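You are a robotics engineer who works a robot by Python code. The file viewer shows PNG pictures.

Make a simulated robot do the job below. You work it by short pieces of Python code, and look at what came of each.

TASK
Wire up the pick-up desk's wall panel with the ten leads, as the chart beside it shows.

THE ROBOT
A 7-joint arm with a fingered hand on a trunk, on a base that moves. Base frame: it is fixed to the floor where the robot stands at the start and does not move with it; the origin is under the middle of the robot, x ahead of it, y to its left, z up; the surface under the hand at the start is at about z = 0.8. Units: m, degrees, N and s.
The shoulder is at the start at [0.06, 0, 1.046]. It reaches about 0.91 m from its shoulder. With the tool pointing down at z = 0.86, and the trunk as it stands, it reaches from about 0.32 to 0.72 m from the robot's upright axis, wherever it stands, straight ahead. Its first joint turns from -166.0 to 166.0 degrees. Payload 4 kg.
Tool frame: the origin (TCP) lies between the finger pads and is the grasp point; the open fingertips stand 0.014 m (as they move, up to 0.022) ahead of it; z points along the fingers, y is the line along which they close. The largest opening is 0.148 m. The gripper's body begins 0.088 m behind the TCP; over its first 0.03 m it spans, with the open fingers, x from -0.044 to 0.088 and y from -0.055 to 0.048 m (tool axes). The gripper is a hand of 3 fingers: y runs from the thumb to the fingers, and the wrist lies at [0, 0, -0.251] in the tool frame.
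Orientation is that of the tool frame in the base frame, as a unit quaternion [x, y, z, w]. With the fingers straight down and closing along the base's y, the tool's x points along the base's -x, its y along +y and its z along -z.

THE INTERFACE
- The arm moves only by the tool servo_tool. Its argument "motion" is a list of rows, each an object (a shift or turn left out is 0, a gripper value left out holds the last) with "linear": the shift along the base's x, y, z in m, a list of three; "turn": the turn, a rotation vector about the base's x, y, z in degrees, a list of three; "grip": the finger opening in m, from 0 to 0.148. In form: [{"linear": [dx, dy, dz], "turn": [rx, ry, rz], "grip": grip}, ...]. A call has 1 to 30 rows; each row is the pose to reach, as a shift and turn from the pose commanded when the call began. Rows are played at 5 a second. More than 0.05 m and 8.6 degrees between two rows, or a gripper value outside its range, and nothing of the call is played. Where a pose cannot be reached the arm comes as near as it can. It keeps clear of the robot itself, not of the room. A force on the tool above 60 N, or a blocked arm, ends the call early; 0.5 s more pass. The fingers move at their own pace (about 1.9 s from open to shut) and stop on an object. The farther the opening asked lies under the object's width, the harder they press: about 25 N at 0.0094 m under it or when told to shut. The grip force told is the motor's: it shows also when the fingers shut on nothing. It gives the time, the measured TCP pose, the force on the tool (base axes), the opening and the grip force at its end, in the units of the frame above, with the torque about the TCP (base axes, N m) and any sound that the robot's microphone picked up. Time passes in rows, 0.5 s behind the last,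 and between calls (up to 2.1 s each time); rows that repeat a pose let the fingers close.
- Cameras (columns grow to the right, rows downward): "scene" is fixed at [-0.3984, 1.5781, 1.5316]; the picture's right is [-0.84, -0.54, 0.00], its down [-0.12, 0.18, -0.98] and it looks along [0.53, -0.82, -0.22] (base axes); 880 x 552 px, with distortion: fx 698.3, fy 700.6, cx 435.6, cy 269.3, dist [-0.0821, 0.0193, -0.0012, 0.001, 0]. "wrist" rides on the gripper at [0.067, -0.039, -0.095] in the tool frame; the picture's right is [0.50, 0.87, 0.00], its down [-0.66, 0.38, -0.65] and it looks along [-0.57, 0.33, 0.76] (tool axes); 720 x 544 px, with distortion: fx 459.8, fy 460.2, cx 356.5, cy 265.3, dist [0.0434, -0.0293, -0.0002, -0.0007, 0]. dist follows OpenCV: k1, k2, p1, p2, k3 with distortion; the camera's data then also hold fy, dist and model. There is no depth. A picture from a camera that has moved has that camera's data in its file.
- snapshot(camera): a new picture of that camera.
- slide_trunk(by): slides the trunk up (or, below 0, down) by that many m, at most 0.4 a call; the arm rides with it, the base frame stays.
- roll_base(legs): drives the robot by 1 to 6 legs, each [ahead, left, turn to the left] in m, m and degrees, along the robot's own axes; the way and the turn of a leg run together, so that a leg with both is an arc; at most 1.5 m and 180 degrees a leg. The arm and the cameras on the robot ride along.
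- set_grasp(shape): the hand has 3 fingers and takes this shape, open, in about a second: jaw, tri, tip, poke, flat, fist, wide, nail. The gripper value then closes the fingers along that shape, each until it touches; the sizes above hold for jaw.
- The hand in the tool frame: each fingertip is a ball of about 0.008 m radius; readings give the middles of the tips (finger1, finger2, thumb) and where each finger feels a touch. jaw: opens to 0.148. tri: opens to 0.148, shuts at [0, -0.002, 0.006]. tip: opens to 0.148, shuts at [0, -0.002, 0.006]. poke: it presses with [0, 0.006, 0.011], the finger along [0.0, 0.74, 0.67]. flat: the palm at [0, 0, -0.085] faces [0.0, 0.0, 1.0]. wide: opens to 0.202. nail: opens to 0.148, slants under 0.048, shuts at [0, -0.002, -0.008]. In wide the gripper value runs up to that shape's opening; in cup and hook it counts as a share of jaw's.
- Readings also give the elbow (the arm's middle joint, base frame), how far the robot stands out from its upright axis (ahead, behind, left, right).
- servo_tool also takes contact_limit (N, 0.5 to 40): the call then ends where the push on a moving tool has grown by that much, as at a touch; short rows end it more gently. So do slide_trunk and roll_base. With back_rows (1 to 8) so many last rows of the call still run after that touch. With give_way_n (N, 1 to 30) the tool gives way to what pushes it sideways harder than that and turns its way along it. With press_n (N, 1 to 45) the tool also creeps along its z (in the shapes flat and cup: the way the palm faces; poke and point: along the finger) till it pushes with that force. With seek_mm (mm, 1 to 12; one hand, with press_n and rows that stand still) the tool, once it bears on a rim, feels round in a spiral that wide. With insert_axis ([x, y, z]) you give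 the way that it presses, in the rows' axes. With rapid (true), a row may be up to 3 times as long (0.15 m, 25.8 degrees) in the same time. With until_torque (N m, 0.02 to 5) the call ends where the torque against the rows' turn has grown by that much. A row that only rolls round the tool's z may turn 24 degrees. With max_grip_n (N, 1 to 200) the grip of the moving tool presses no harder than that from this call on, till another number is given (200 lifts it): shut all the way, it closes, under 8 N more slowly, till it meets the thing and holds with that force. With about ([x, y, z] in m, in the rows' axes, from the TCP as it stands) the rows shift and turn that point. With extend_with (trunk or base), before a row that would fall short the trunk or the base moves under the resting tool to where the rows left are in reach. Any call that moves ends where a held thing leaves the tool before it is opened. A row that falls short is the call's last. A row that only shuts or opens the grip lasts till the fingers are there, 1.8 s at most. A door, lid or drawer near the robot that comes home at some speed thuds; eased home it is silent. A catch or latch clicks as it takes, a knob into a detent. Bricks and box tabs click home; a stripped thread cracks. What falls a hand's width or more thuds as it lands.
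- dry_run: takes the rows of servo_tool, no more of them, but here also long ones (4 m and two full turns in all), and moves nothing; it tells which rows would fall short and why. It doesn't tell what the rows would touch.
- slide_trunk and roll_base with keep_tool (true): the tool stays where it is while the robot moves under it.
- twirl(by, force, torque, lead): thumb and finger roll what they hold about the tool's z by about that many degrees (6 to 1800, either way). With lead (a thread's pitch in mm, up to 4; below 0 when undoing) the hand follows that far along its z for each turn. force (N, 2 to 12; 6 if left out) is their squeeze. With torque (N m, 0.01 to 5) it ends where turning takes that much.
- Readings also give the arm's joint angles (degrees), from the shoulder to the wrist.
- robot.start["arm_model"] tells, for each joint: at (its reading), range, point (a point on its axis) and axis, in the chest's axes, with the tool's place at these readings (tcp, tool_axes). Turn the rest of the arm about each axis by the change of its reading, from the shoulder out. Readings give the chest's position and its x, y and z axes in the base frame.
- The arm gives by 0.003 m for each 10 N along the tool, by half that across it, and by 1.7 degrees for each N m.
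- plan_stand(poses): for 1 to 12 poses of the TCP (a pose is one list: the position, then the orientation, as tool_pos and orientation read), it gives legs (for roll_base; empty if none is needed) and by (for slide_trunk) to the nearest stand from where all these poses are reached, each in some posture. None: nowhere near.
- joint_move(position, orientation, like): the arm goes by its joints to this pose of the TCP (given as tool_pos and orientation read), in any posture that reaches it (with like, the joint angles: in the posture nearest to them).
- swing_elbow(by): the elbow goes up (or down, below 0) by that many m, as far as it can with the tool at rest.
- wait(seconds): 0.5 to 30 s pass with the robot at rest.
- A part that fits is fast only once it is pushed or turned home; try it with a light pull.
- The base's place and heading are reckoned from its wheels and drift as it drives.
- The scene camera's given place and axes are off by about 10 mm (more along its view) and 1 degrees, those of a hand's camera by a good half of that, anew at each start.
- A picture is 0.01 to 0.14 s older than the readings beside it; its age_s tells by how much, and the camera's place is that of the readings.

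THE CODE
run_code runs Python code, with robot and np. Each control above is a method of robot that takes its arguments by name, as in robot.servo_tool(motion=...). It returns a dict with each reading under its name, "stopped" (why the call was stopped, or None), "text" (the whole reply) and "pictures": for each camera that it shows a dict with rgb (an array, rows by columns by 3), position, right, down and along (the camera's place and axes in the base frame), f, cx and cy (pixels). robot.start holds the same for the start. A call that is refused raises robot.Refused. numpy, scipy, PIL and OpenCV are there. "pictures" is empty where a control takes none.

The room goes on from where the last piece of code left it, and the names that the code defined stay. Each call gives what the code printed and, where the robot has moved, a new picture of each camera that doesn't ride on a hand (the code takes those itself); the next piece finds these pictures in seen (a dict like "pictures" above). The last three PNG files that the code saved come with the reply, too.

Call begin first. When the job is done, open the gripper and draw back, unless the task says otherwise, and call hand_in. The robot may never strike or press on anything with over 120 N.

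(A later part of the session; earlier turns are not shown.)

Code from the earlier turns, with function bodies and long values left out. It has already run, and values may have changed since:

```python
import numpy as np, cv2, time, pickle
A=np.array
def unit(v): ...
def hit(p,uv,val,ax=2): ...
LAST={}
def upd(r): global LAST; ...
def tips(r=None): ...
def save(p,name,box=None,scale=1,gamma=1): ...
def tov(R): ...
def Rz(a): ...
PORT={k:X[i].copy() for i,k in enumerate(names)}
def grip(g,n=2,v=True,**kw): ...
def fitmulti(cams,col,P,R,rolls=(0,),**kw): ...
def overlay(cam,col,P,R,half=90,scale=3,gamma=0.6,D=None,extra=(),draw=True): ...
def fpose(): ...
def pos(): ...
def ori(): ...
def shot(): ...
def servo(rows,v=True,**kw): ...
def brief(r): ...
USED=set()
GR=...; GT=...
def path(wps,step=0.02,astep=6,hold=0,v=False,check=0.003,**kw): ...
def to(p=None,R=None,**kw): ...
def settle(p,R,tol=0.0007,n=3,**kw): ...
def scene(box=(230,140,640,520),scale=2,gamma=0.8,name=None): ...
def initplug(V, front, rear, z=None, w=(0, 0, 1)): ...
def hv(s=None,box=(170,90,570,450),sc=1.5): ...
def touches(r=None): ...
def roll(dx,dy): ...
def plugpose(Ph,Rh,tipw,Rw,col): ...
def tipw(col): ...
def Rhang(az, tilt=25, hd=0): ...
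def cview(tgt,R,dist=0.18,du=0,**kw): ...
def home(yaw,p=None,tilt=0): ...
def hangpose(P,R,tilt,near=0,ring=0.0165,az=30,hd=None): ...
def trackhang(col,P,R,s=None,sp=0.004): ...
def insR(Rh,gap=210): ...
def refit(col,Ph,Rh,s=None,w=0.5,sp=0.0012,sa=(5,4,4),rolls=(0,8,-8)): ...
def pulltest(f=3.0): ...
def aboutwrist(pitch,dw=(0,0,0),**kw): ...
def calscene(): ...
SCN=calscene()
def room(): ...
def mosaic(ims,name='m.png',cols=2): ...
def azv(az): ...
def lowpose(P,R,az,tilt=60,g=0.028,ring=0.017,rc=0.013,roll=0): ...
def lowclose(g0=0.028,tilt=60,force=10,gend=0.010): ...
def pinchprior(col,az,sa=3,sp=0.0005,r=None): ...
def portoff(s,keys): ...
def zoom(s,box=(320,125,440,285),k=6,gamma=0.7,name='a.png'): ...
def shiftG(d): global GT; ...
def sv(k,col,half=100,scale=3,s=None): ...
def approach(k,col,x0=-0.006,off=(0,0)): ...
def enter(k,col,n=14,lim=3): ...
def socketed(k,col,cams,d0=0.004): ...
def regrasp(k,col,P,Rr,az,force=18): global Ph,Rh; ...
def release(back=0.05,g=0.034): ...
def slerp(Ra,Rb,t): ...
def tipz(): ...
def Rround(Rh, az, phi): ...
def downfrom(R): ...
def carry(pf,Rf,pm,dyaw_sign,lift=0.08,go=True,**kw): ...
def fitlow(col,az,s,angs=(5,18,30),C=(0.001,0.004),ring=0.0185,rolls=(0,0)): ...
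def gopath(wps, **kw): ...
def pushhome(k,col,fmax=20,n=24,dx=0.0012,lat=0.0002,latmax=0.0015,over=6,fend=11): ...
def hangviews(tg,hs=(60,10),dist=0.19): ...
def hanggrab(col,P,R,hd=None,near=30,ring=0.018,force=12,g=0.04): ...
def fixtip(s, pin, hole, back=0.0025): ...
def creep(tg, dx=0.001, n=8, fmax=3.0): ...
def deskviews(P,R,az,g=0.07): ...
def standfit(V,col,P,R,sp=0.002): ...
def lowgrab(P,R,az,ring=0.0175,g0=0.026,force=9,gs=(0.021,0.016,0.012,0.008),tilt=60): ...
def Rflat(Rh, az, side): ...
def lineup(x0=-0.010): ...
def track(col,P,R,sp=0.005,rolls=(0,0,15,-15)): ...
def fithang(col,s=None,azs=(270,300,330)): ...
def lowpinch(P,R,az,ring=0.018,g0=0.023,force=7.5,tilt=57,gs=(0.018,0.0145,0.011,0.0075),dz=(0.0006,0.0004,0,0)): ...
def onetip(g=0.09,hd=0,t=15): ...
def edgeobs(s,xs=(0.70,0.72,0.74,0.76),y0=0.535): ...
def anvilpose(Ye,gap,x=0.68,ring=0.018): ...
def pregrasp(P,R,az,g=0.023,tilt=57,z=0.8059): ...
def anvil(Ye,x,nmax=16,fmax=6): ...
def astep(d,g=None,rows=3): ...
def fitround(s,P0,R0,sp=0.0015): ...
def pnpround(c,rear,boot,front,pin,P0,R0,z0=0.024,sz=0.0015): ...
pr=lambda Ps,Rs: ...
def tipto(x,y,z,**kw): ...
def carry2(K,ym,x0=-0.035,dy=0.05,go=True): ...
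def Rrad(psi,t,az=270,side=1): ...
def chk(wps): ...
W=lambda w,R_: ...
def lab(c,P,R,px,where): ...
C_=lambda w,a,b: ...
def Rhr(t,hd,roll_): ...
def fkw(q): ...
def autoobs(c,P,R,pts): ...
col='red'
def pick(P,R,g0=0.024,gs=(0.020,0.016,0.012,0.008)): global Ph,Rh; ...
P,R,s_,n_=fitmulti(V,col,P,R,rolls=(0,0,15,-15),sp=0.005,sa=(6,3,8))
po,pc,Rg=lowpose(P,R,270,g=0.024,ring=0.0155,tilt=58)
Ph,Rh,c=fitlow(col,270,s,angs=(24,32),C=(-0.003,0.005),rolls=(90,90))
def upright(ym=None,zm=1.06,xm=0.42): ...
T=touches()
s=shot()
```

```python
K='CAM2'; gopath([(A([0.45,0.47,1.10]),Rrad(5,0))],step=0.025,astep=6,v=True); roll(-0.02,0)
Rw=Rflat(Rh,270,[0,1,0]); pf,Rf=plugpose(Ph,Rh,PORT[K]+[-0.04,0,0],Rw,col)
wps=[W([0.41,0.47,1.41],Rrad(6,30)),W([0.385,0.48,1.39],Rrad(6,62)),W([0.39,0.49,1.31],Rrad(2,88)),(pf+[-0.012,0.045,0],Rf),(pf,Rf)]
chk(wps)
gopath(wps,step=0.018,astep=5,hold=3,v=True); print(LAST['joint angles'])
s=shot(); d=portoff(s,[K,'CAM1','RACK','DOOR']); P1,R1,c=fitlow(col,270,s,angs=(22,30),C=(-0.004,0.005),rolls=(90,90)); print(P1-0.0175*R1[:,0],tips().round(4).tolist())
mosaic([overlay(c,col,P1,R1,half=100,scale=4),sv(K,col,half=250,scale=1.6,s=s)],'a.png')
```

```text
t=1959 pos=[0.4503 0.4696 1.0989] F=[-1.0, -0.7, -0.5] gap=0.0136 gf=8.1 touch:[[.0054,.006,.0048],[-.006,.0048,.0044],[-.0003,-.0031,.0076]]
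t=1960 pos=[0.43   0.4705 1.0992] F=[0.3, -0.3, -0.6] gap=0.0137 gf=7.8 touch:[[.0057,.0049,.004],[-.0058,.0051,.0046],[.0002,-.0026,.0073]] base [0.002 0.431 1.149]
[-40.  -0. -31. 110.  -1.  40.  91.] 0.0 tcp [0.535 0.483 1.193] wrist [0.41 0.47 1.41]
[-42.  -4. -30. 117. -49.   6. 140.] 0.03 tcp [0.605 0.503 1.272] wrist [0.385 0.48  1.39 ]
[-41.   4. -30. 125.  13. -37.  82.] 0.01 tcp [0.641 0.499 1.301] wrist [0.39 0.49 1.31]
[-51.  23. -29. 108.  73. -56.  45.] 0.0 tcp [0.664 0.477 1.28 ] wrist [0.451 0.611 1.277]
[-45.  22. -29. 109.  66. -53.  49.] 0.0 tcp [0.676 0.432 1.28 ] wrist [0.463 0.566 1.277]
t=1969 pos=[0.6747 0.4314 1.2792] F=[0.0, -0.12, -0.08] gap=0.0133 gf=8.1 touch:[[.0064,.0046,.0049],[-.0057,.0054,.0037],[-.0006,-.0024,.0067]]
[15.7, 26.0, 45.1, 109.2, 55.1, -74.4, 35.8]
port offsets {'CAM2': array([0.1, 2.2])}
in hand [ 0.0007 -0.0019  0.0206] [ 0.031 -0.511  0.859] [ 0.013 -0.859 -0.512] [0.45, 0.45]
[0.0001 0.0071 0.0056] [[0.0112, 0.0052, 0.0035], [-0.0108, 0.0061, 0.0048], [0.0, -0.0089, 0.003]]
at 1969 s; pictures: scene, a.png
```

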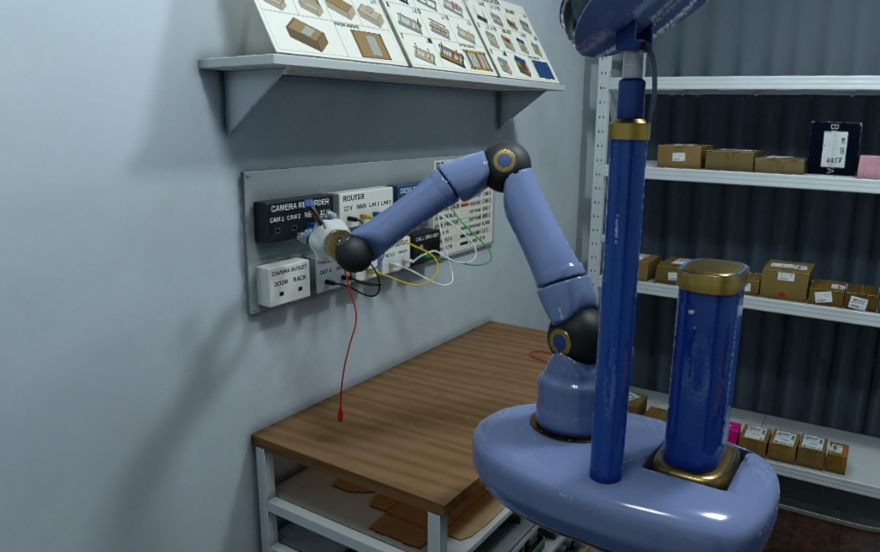

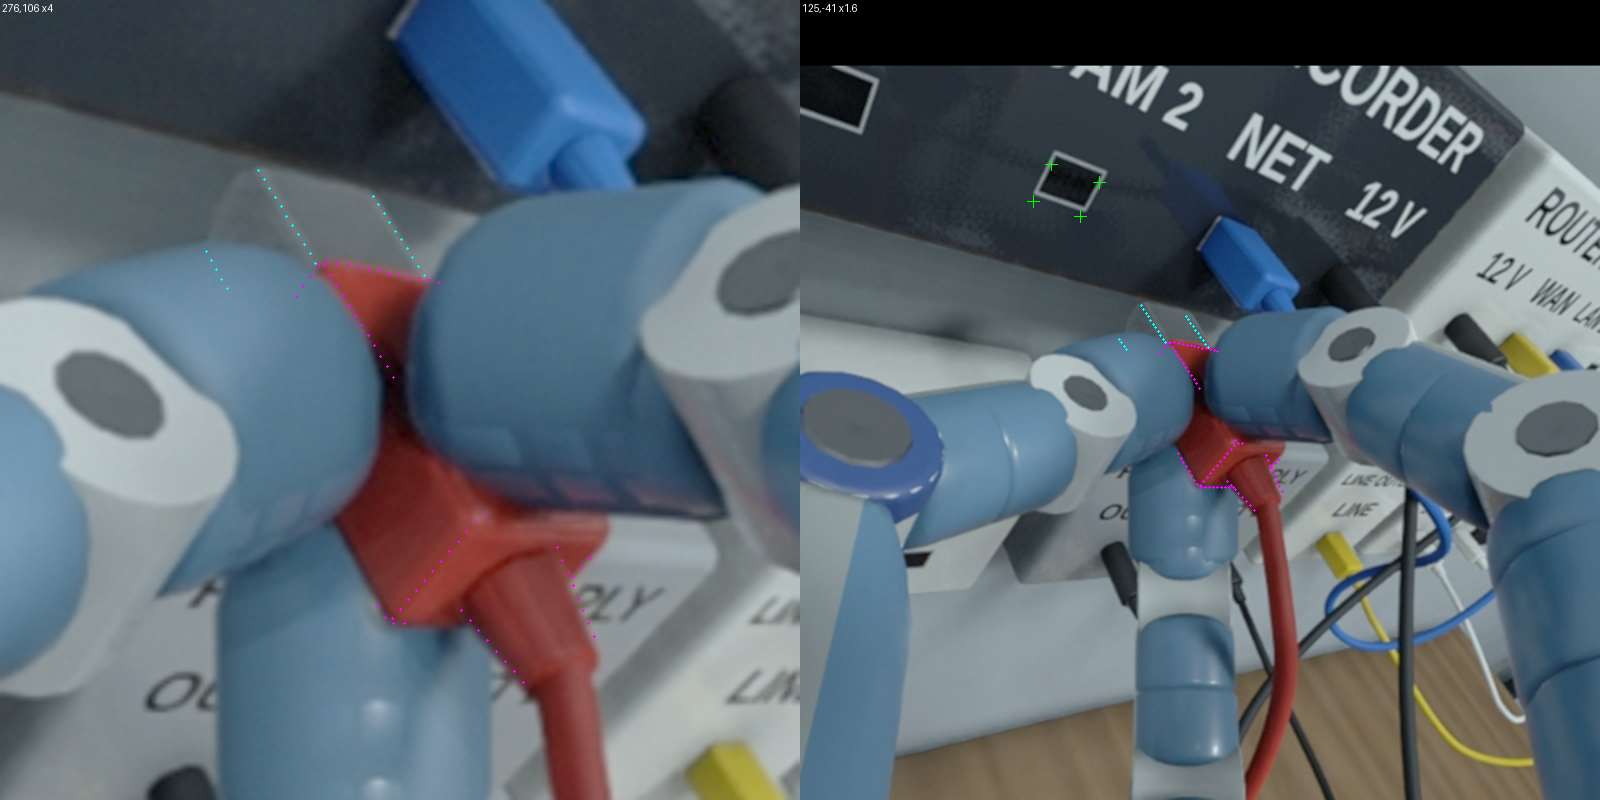

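```python
def xyoff(s,k,d):
    c=s['position']; r=PORT[k]+d-c; p=c+r*(PORT[k][2]-c[2])/r[2]; return p-PORT[k]
e=xyoff(s,K,d[K]); print(e); shiftG(e)
Ph,Rh=P1,R1; Rw=Rflat(Rh,270,[0,1,0])
tg,im=lineup(x0=-0.012); creep(tg,n=12,fmax=4)
s=shot(); mosaic([im,sv(K,col,half=75,scale=5,s=s)],'a.png'); print(((tipw(col)-PORT[K])*1000).round(1),brief(LAST))
```

```text
[ 0.0052 -0.0036  0.    ]
tip-port [-10.9  -1.2   0.3]
port offsets {'CAM2': array([-0.3,  0.2])}
-3.3,0.7,-0.1:0.2 | -3.1,0.1,-0.7:0.3 | -2.2,0.7,0.1:-0.0 | -0.7,-0.4,1.0:-0.3 | -0.0,0.4,-0.1:-0.2 | 0.5,-0.9,0.9:0.5 | 1.7,0.3,-0.9:0.2 | 3.7,-0.0,0.6:1.2 | 4.2,0.6,0.0:2.1 | 4.7,0.0,-0.1:2.6 | 5.3,-0.3,-0.2:2.8 | 6.0,0.8,-0.6:4.0
[ 6.   0.8 -0.6] t=1985 pos=[0.7208 0.4332 1.2794] F=[-4.03, 0.7, -0.77] gap=0.0131 gf=8.3 touch:[[.0069,.0046,.0041],[-.0062,.0039,.004],[.0002,-.0021,.0061]]
at 1985 s; pictures: scene, a.png
```

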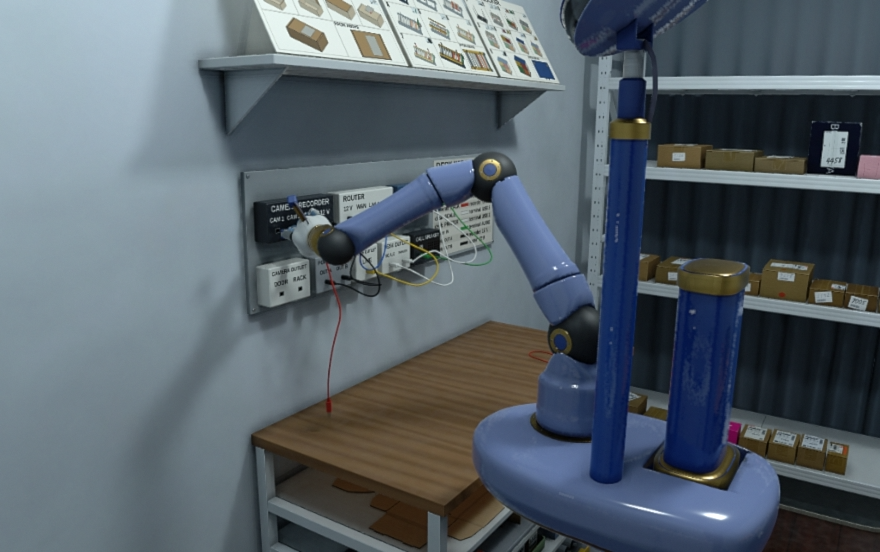

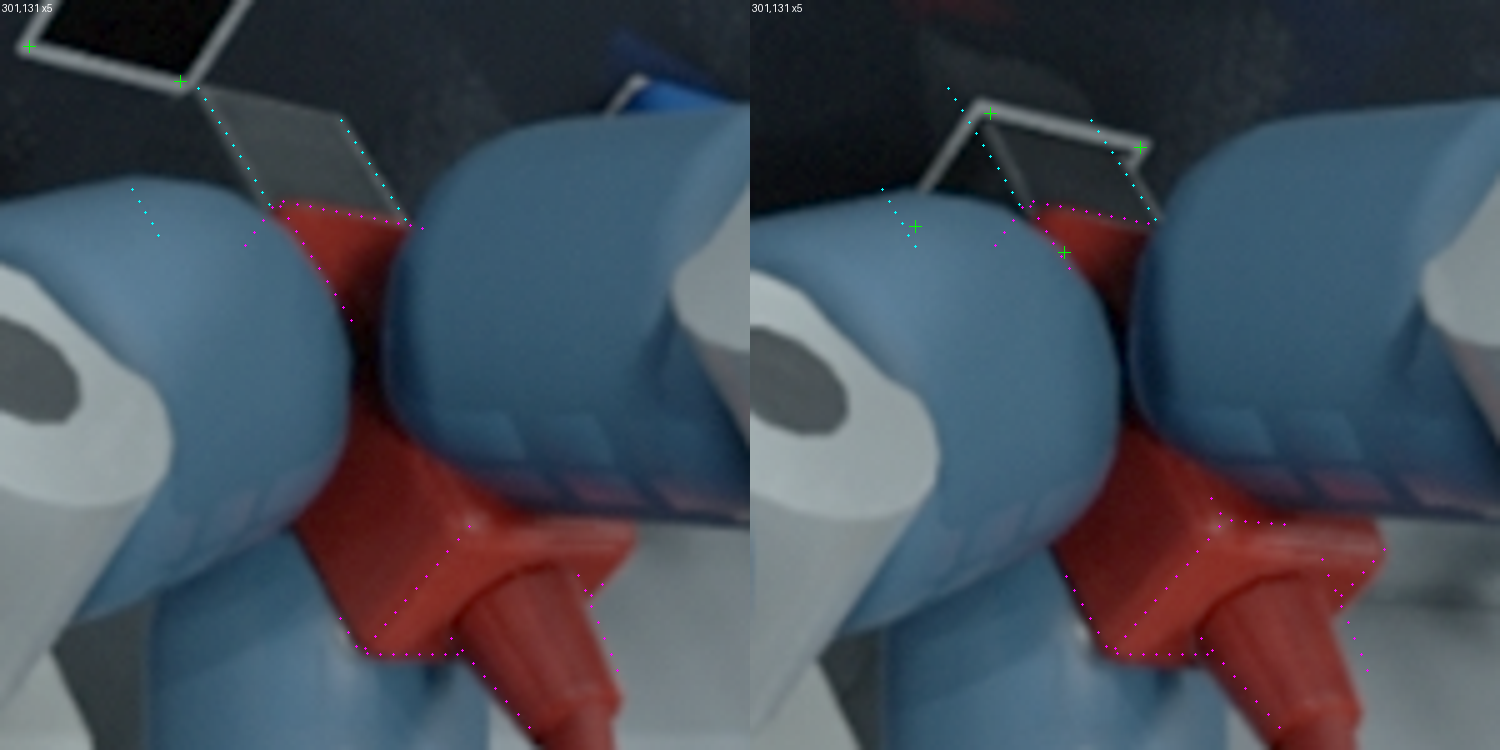

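```python
grip(0,n=2,max_grip_n=15); ok=pushhome(K,col,fmax=19,n=22,over=6,fend=13); print(ok)
im=sv(K,col,half=90,scale=3)
if ok:
    pulltest(2.0); release(back=0.02,g=0.04); USED.add(K)
    to(pos()+[-0.035,0.025,0],step=0.006,contact_limit=2.5,check=None,v=True)
s=shot(); mosaic([im,save(s,None,None,1,0.7),scene((250,170,450,430),2.1)],'a.png',3)
```

```text
t=1986 pos=[0.721  0.4328 1.2802] F=[-3.56, 0.37, -0.47] gap=0.0141 gf=14.6 touch:[[.0056,.0036,.0042],[-.0067,.0043,.0038],[.0006,-.0023,.0038]]
6.1:4(0.6,-0.6) | 8.3:3(1.5,-0.2) | 9.0:4(0.7,-1.0) | 10.0:5(1.0,-0.1) | 10.9:7(1.3,-0.7) | 12.0:8(1.1,-1.2) | 12.0:10(1.6,-1.8) | 12.6:10(1.4,-0.9) | 13.1:12(1.1,-0.1) | 13.6:14(1.7,-0.9) | 16.0:12(1.6,-0.7) heard: snap | 16.6:11(0.5,-1.5) | 17.5:13(0.6,-1.3) | 17.6:16(0.5,-0.9)
t=1997 pos=[0.7324 0.4352 1.2801] F=[-15.87, 0.46, -0.92] gap=0.0134 gf=15.2 touch:[[.0058,.006,.0045],[-.0068,.0065,.0034],[-.0008,-.0003,.0048]]
True
pull 0.3:-10.9 | -1.1:-7.5 | -2.1:-2.2 | -2.6:0.5 | -2.8:2.5
t=2005 pos=[0.7105 0.4351 1.2778] F=[0.2, -0.5, 0.5] gap=0.0424 gf=0.1
t=2007 pos=[0.6761 0.4596 1.2783] F=[-0.3, -0.3, -0.2] gap=0.0397 gf=0.0
at 2007 s; pictures: scene, a.png
```

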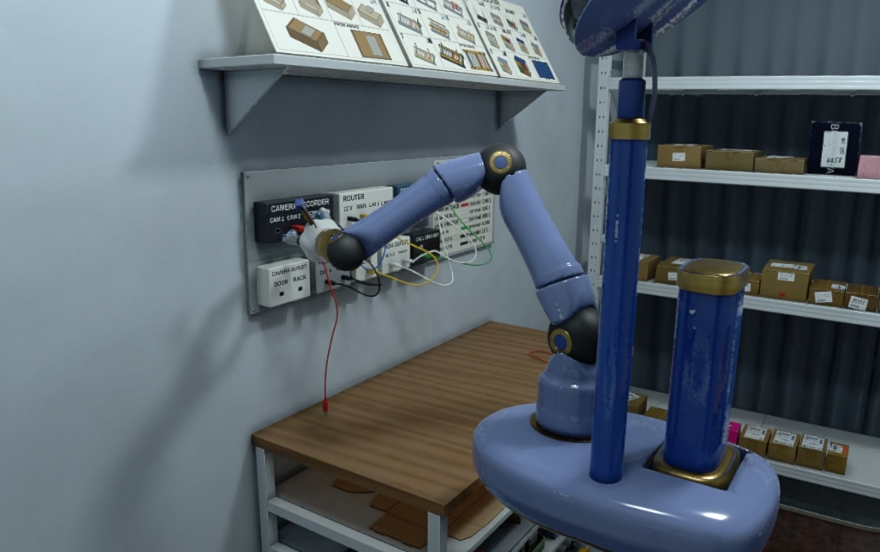

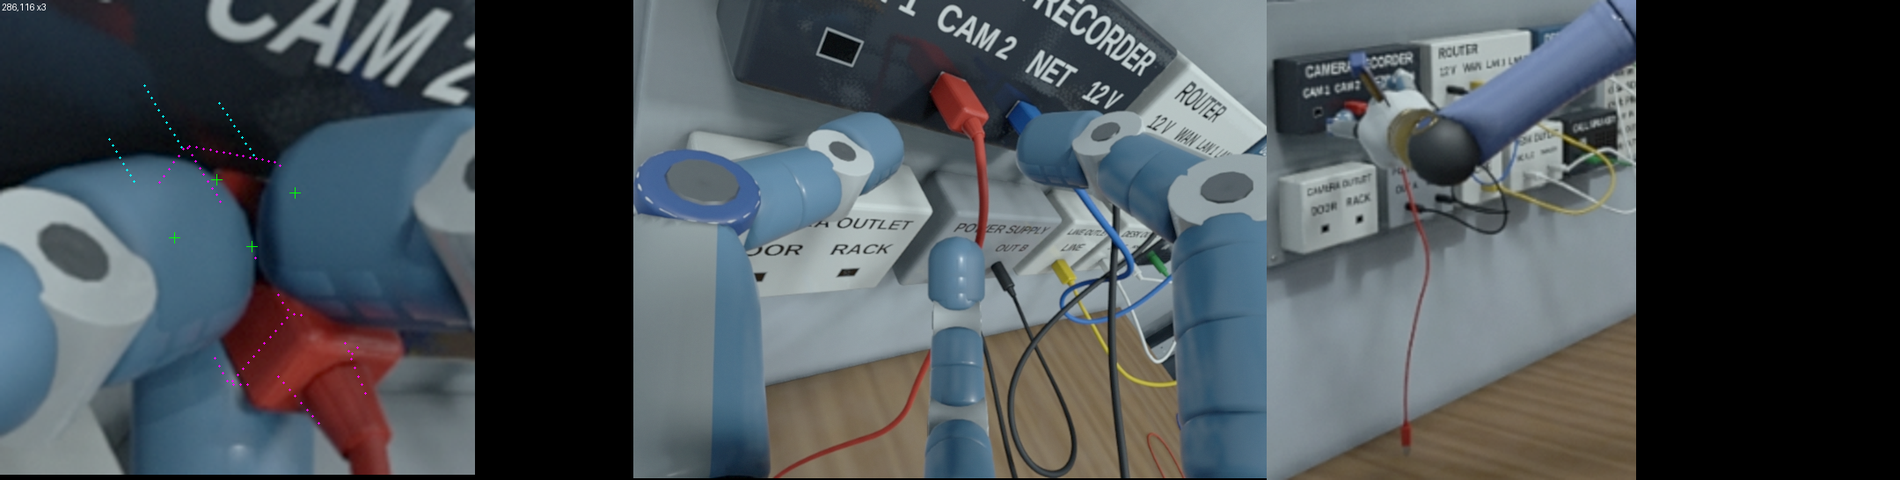

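```python
path([(pos()+[-0.03,0.03,0.01],ori()),W([0.38,0.51,1.33],Rrad(4,86)),W([0.37,0.50,1.40],Rrad(9,55)),W([0.38,0.48,1.38],Rrad(8,15))],step=0.025,astep=7,v=True)
home(0,p=[0.44,0.46,1.0])
tg=hit(SCN,(325,404.5),0.858); print(tg)
V=[cview(tg,Rhang(30,38,h),0.215,grip=0.09) for h in (-55,-5)]
print(LAST['joint angles'])
mosaic([zoom(v,(250,140,470,360),4,name=None) for v in V],'a.png')
```

```text
t=2012 pos=[0.4428 0.4884 1.1376] F=[-0.2, 0.5, 0.8] gap=0.0397 gf=0.0
t=2015 pos=[0.4403 0.4605 0.9998] F=[-0.2, -0.1, -0.8] gap=0.0397 gf=0.1 [-3.2, 17.2, 3.2, 119.2, -1.3, 43.5, -84.8]
[0.6838 0.4051 0.858 ]
[-30.8, 55.6, -46.7, 116.2, -49.9, -35.5, -49.6]
at 2019 s; pictures: scene, a.png
```

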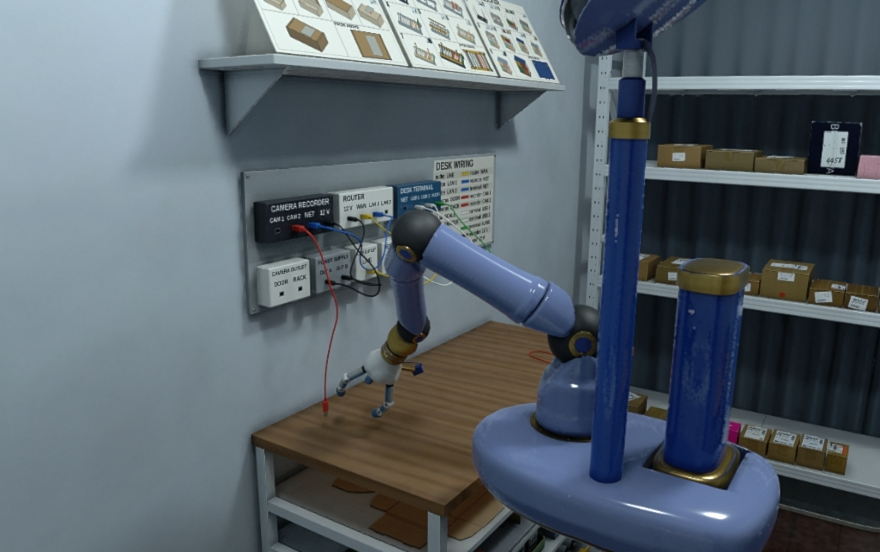

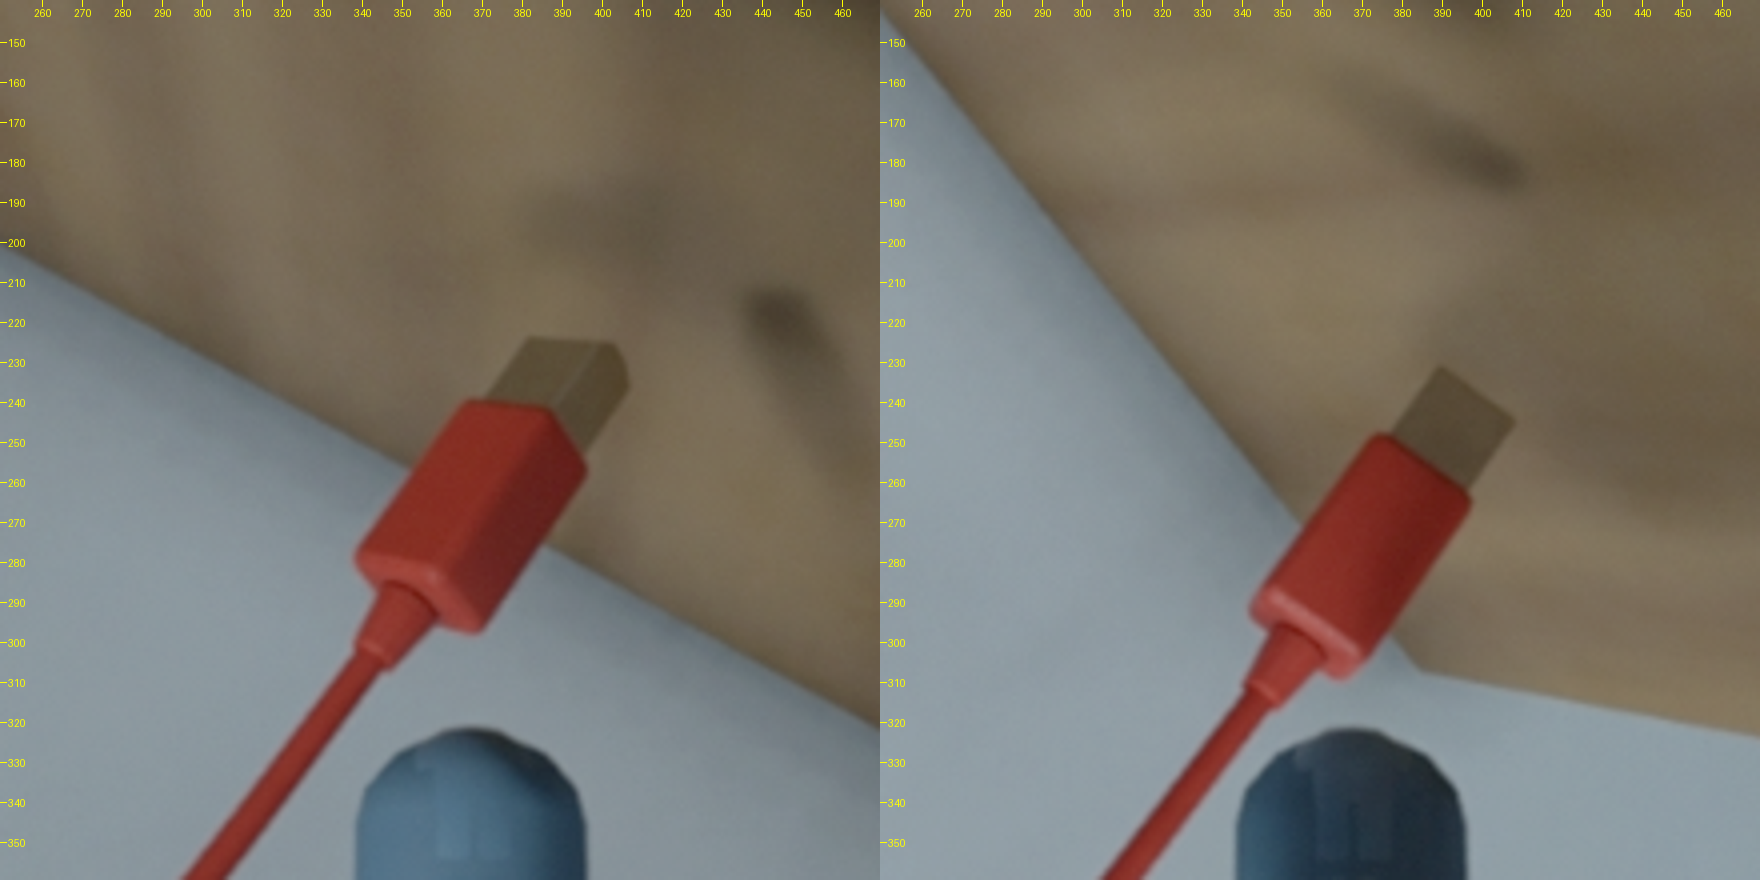

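```python
P,R=initplug(V,[(381.5,248),(384,257.5)],[(353.5,287.5),(356,297)],w=(0.64,-0.77,0)); print(P,R[:,0])
P,R,s_,n_=fitmulti(V,col,P,R,rolls=(0,0,8,-8),sp=0.001,sa=(4,2,2)); hd=np.degrees(np.arctan2(R[1,1],R[0,1])); hd=hd-180*round((hd+50)/180); print(P,R[:,0].round(3),hd,s_/n_)
ims=[overlay(v,col,P,R,half=65,scale=3.5) for v in V]
def hangpick(P,R,hd,force=12):
    global Ph,Rh
    pg,Rg,h=hangpose(P,R,27,hd=hd,ring=0.0172); hv_=A([np.cos(np.radians(hd)),np.sin(np.radians(hd)),0])
    pre=pg-0.06*hv_+[0,0,0.004]
    path([((pos()+pre)/2+[-0.02,0,0.015],slerp(ori(),Rg,0.5)),(pre,Rg)],step=0.02,astep=6,grip=0.045,hold=1,check=None); print(LAST['joint angles'],LAST['elbow'])
    to(pg,Rg,step=0.008,hold=2,grip=0.04); settle(pg,Rg)
    P2,R2,s=track(col,P,R,sp=0.003); im=overlay(s,col,P2,R2,half=110,scale=2.5)
    v=unit(P-s['position']); e=(P2-P); e=e-v*e[2]/v[2]; print('level shift',(e*1000).round(1))
    if 0.001<np.linalg.norm(e)<0.012: to(pg+e,Rg,hold=1)
    grip(0,n=3,max_grip_n=force); print(tips().round(4).tolist())
    s=shot(); Ph,Rh,c=fitlow(col,30,s,angs=(10,20,28),C=(-0.003,0.005),rolls=(90,90)); print(Ph-0.0175*Rh[:,0])
    return [im,overlay(c,col,Ph,Rh,half=90,scale=3.5)]
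if abs(hd+50)<12: ims+=hangpick(P,R,hd)
mosaic(ims,'a.png',4)
```

```text
[0.6803 0.4111 0.8456] [ 0.0028  0.0028 -1.    ]
[0.6797 0.4114 0.8465] [-0.     0.006 -1.   ] -51.68617239709966 0.6842069405817601
[-19.5, 53.3, -7.2, 87.3, -35.9, 32.8, -24.7] [0.3473, 0.5009, 1.3203]
shift [ 1.6  0.3 -3.5] [ 0.59 -0.81 -0.07] 0.65
level shift [-2.1  1.   0. ]
t=2028 pos=[0.6763 0.4127 0.8698] F=[0.03, 0.06, -0.03] gap=0.0134 gf=12.0 touch:[[.0069,.0033,.0055],[-.0086,.0034,.0051],[-.0031,-.0075,.0048]]
[[0.0107, 0.0065, 0.0045], [-0.0109, 0.0083, 0.005], [0.0002, -0.0115, 0.0051]]
in hand [0.0058 0.0034 0.0223] [0.336 0.117 0.935] [ 0.819  0.454 -0.351] [0.42, 0.42, 0.42]
[-0.0001  0.0013  0.006 ]
at 2028 s; pictures: scene, a.png
```

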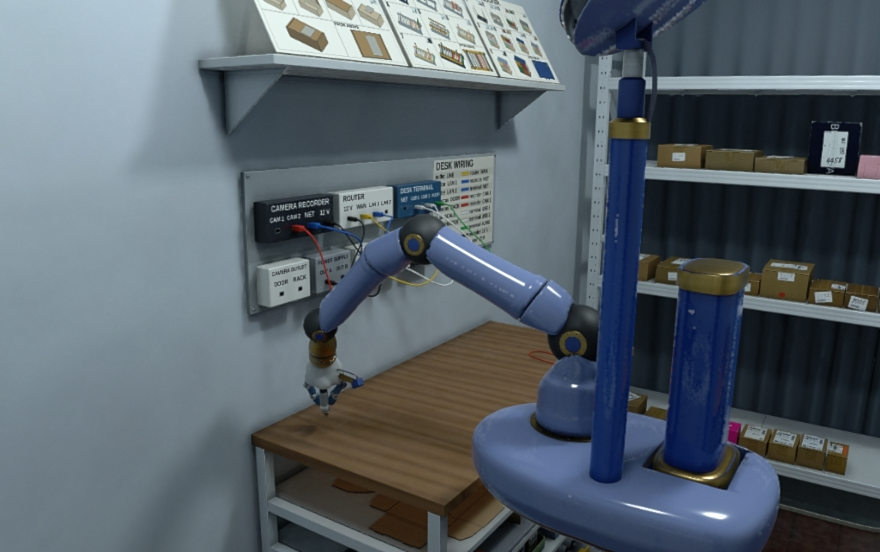

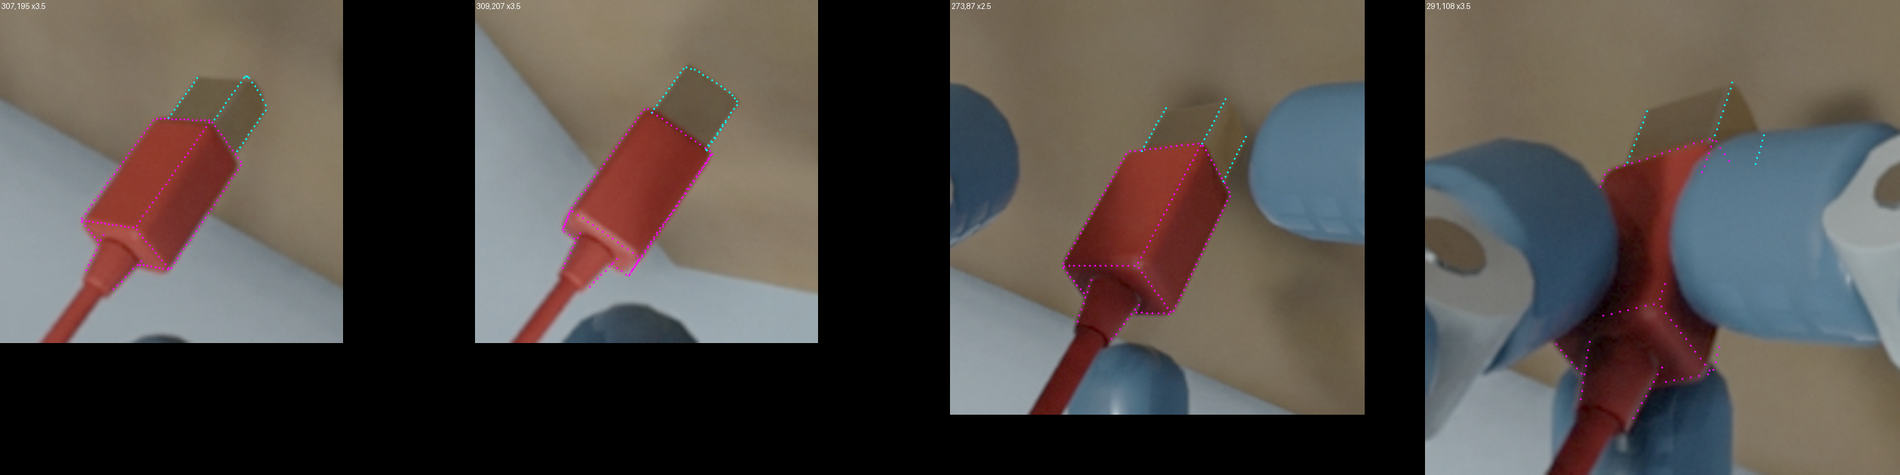

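```python
K='DOOR'; Rw=Rflat(Rh,30,[0,1,0])
pf,Rf=plugpose(Ph,Rh,PORT[K]+[-0.04,0.0,-0.003],Rw,col); p0,R0=fpose()
wps=[(A([0.665,0.44,0.92]),slerp(R0,Rf,0.25)),(A([0.66,0.47,0.99]),slerp(R0,Rf,0.6)),(A([0.66,0.485,1.07]),slerp(R0,Rf,0.9)),(pf,Rf)]
chk(wps)
gopath(wps,step=0.012,astep=4,hold=3,v=True); print(LAST['joint angles'],tips().round(4).tolist())
s=shot(); d=portoff(s,[K,'RACK']); P1,R1,c=fitlow(col,30,s,angs=(12,22),C=(-0.002,0.005),rolls=(90,90)); print(P1-0.0175*R1[:,0])
mosaic([overlay(c,col,P1,R1,half=100,scale=4),sv(K,col,half=200,scale=2,s=s)],'a.png')
```

```text
[-16.  45.  -6. 102. -89.  18.  38.] 0.01 tcp [0.665 0.44  0.92 ] wrist [0.521 0.507 1.115]
[ -21.   40.   -5.  118. -142.   44.  116.] 0.0 tcp [0.66 0.47 0.99] wrist [0.442 0.53  1.1  ]
[ -26.   41.   -5.  120. -139.   69.  136.] 0.0 tcp [0.66  0.485 1.07 ] wrist [0.422 0.563 1.087]
[ -25.   37.   -5.  118. -138.   72.  138.] 0.0 tcp [0.671 0.472 1.131] wrist [0.436 0.561 1.117]
t=2035 pos=[0.671  0.4734 1.133 ] F=[-0.03, -0.33, -0.16] gap=0.0128 gf=12.1 touch:[[.0058,.0033,.0063],[-.0094,.0018,.0048],[-.0028,-.0083,.0054]]
[-76.5, 81.3, -78.7, 118.0, 34.4, -27.6, 23.2] [[0.0096, 0.0051, 0.0035], [-0.0113, 0.0069, 0.0054], [0.0002, -0.0115, 0.0051]]
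port offsets {'RACK': array([ 0.2, -0.6]), 'DOOR': array([ 0.3, -0.9])}
in hand [0.0037 0.0023 0.0214] [0.301 0.147 0.942] [ 0.813  0.477 -0.334] [0.43, 0.44]
[-0.0015 -0.0002  0.0049]
at 2035 s; pictures: scene, a.png
```

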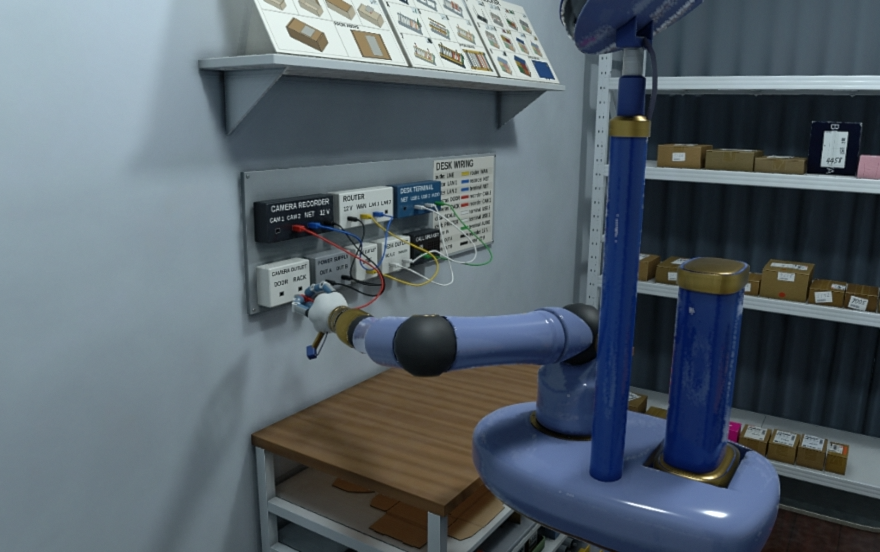

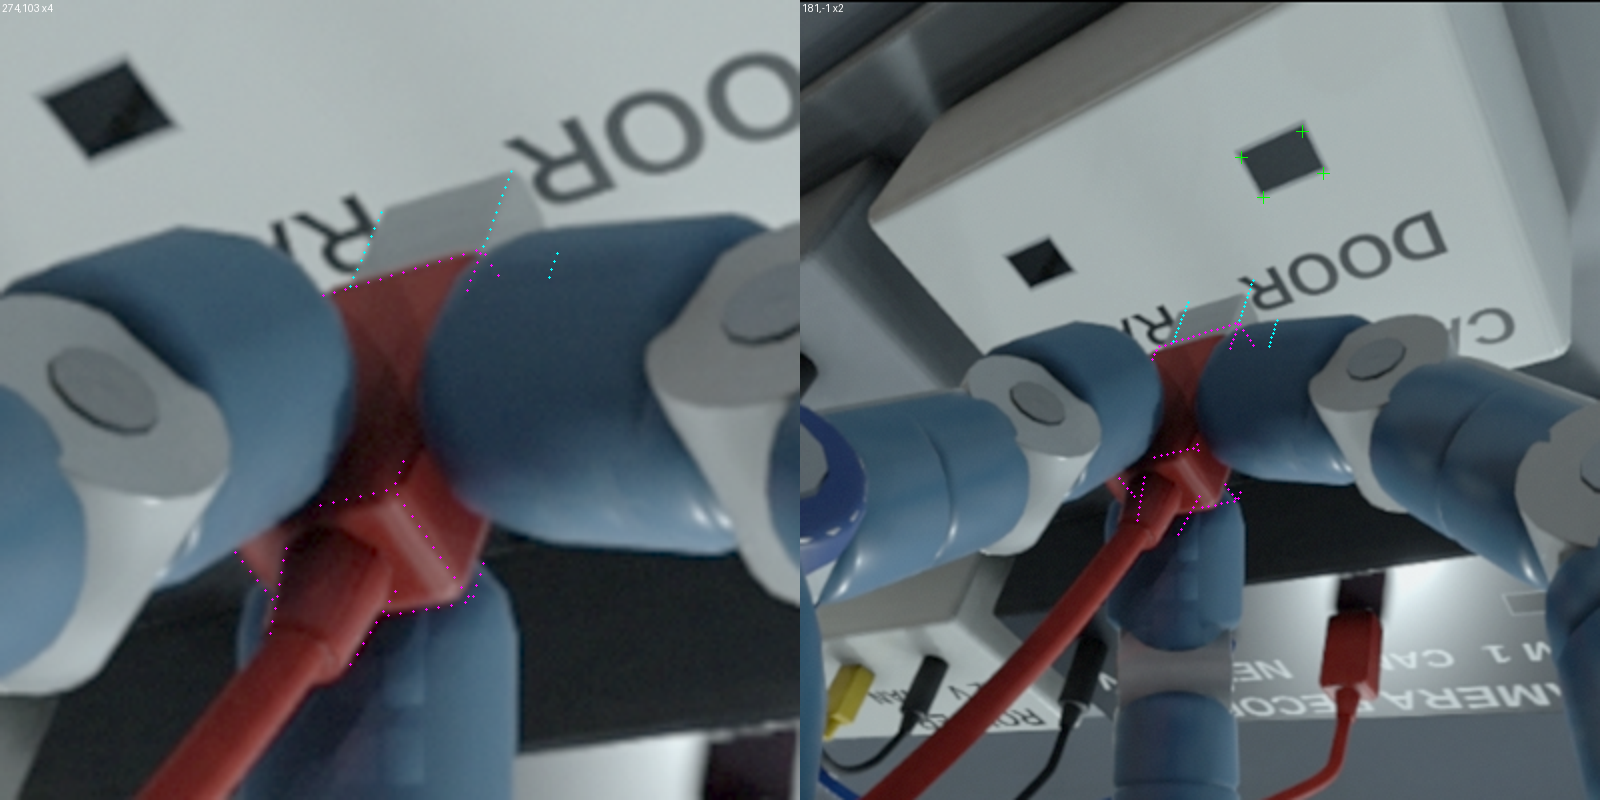

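```python
e=xyoff(s,K,d[K]); print(e); shiftG(e)
Ph,Rh=P1,R1; Rw=Rflat(Rh,30,[0,1,0])
tg,im=lineup(x0=-0.012); creep(tg,n=12,fmax=4)
s=shot(); mosaic([im,sv(K,col,half=75,scale=5,s=s)],'a.png'); print(((tipw(col)-PORT[K])*1000).round(1),brief(LAST))
```

```text
[ 0.002  -0.0006  0.    ]
tip-port [-11.    0.1  -0.5]
port offsets {}
-4.2,0.1,0.2:-0.2 | -2.4,-0.6,0.6:0.0 | -2.4,-0.6,0.6:-0.1 | -1.9,0.4,0.2:0.0 | -1.4,0.6,0.1:2.2 | -1.1,-0.9,0.3:3.4 | -0.8,-1.7,-0.2:5.9
[-0.8 -1.8 -0.2] t=2047 pos=[0.7117 0.4722 1.1345] F=[-5.88, 0.64, -0.14] gap=0.0131 gf=12.0 touch:[[.0047,.0024,.0058],[-.0102,.0016,.0051],[-.0033,-.0077,.0056]]
at 2047 s; pictures: scene, a.png
```

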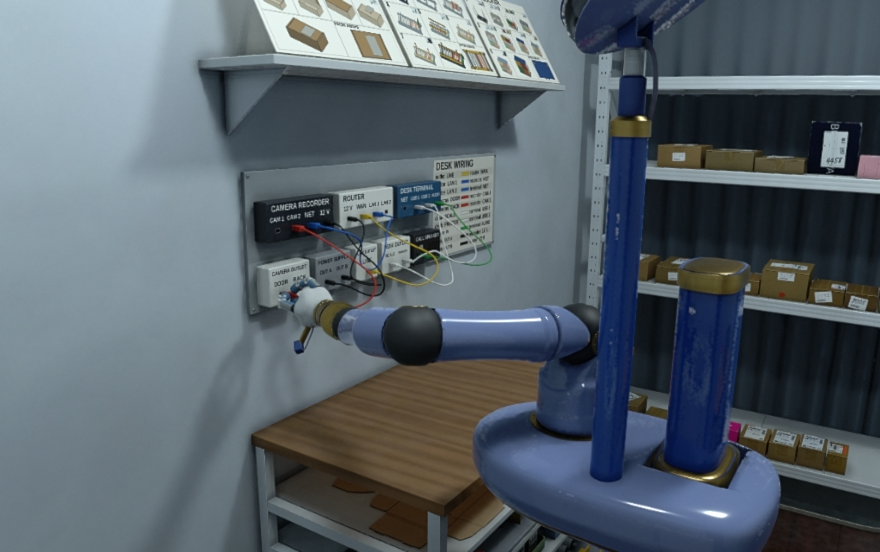

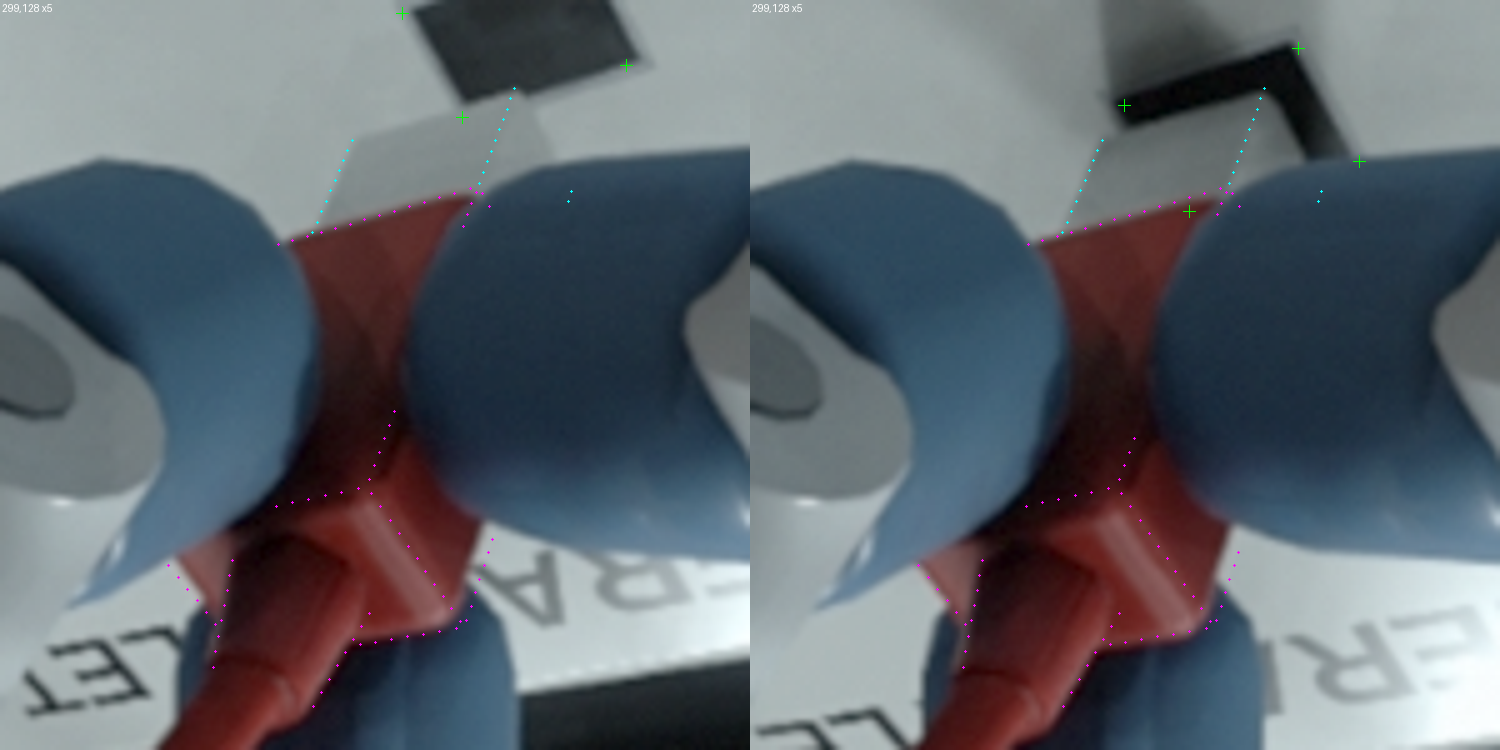

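```python
ray=tipw(col)-s['position']; ray=ray/ray[0]; print(ray)
off=ray*0.002; tg2=tg-off; print((off*1000).round(1))
def reaim(tg2,back=0.004):
    servo([{'linear':[-back,0,0]}]*2,v=False)
    for i in range(4):
        d_=tg2-pos()
        if np.hypot(d_[1],d_[2])<0.0005: break
        servo([{'linear':[0,d_[1],d_[2]]}]*2,v=False)
    print('left',((tg2-pos())*1000).round(1))
reaim(tg2); creep(tg2,n=10,fmax=4)
s=shot(); sv(K,col,half=75,scale=5,s=s).save('a.png'); print(((tipw(col)-PORT[K])*1000).round(1),brief(LAST))
```

```text
[ 1.     -0.5978  0.6044]
[ 2.  -1.2  1.2]
left [-0.7 -0.5  0.2]
1.3,-0.4,0.7:-0.0 | 1.2,-0.5,-0.0:-0.1 | 1.8,0.9,-1.1:-0.1 | 3.9,0.3,-0.1:0.9 | 4.4,0.2,-0.3:2.7 | 5.0,-0.4,0.1:3.4 | 5.0,-0.9,-0.5:4.1
[ 3.   0.2 -1.7] t=2059 pos=[0.7155 0.4741 1.133 ] F=[-4.07, -0.09, -0.21] gap=0.0130 gf=12.0 touch:[[.005,.0026,.0059],[-.0109,.0015,.0052],[-.0029,-.0084,.0044]]
at 2059 s; pictures: scene, a.png
```

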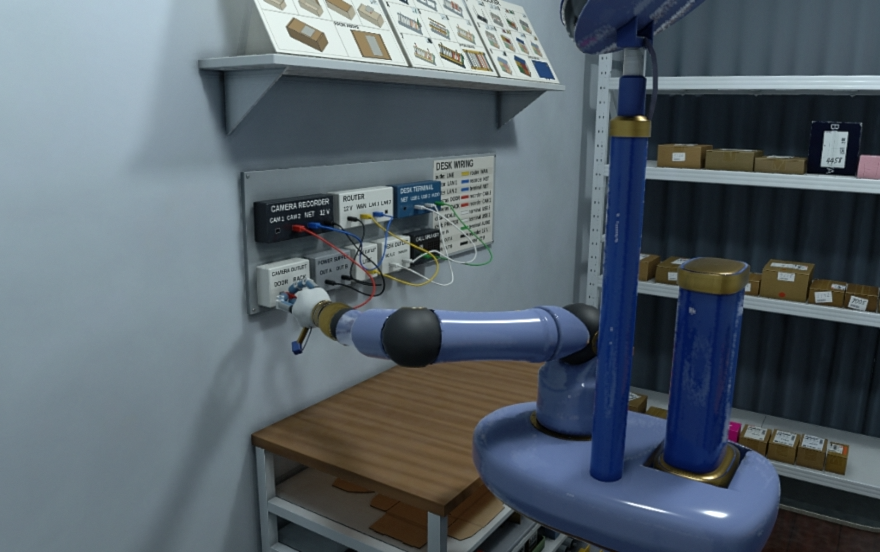

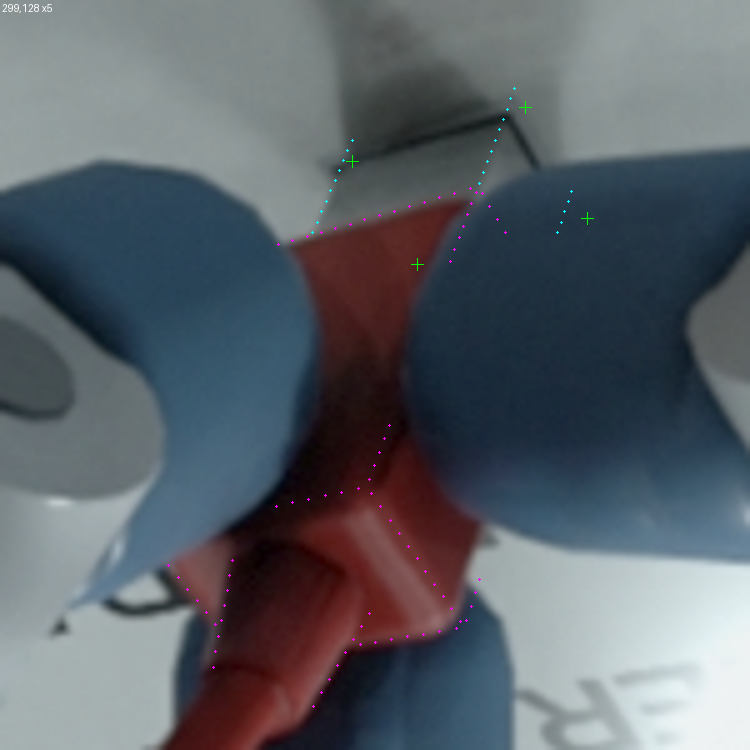

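```python
grip(0,n=2,max_grip_n=15); ok=pushhome(K,col,fmax=19,n=22,over=5,fend=13); print(ok)
im=sv(K,col,half=90,scale=3)
if ok:
    pulltest(2.0); release(back=0.025,g=0.04); USED.add(K)
s=shot(); mosaic([im,save(s,None,None,1,0.7),scene((240,190,440,370),3)],'a.png',3)
```

```text
t=2060 pos=[0.7159 0.4749 1.133 ] F=[-4.11, 0.07, -0.26] gap=0.0129 gf=14.9 touch:[[.0049,.0021,.006],[-.0101,.0015,.0046],[-.0024,-.0069,.0043]]
3.5:4(0.8,-0.3) | 5.1:4(0.6,-0.3) | 6.2:5(0.5,-0.2) | 6.5:7(1.2,-0.3) | 7.0:8(0.2,-0.5) | 7.4:9(0.7,-0.5) | 7.7:11(0.2,-0.3) | 7.8:12(-0.2,-0.7) | 9.7:14(0.2,0.6) | 12.7:10(0.2,0.6) heard: snap | 12.9:11(0.3,0.2) | 13.5:14(1.1,0.4)
t=2073 pos=[0.726  0.4751 1.1335] F=[-14.24, 1.07, 0.37] gap=0.0137 gf=14.8 touch:[[.0051,.0021,.0056],[-.0104,.0021,.0047],[-.0017,-.0082,.0044]]
True
pull -0.3:-9.3 | -0.7:-4.6 | -1.0:-2.1 | -0.7:1.3 | -0.9:2.0
t=2082 pos=[0.6994 0.4749 1.1321] F=[0.3, 0.4, -0.7] gap=0.0410 gf=0.0
at 2082 s; pictures: scene, a.png
```

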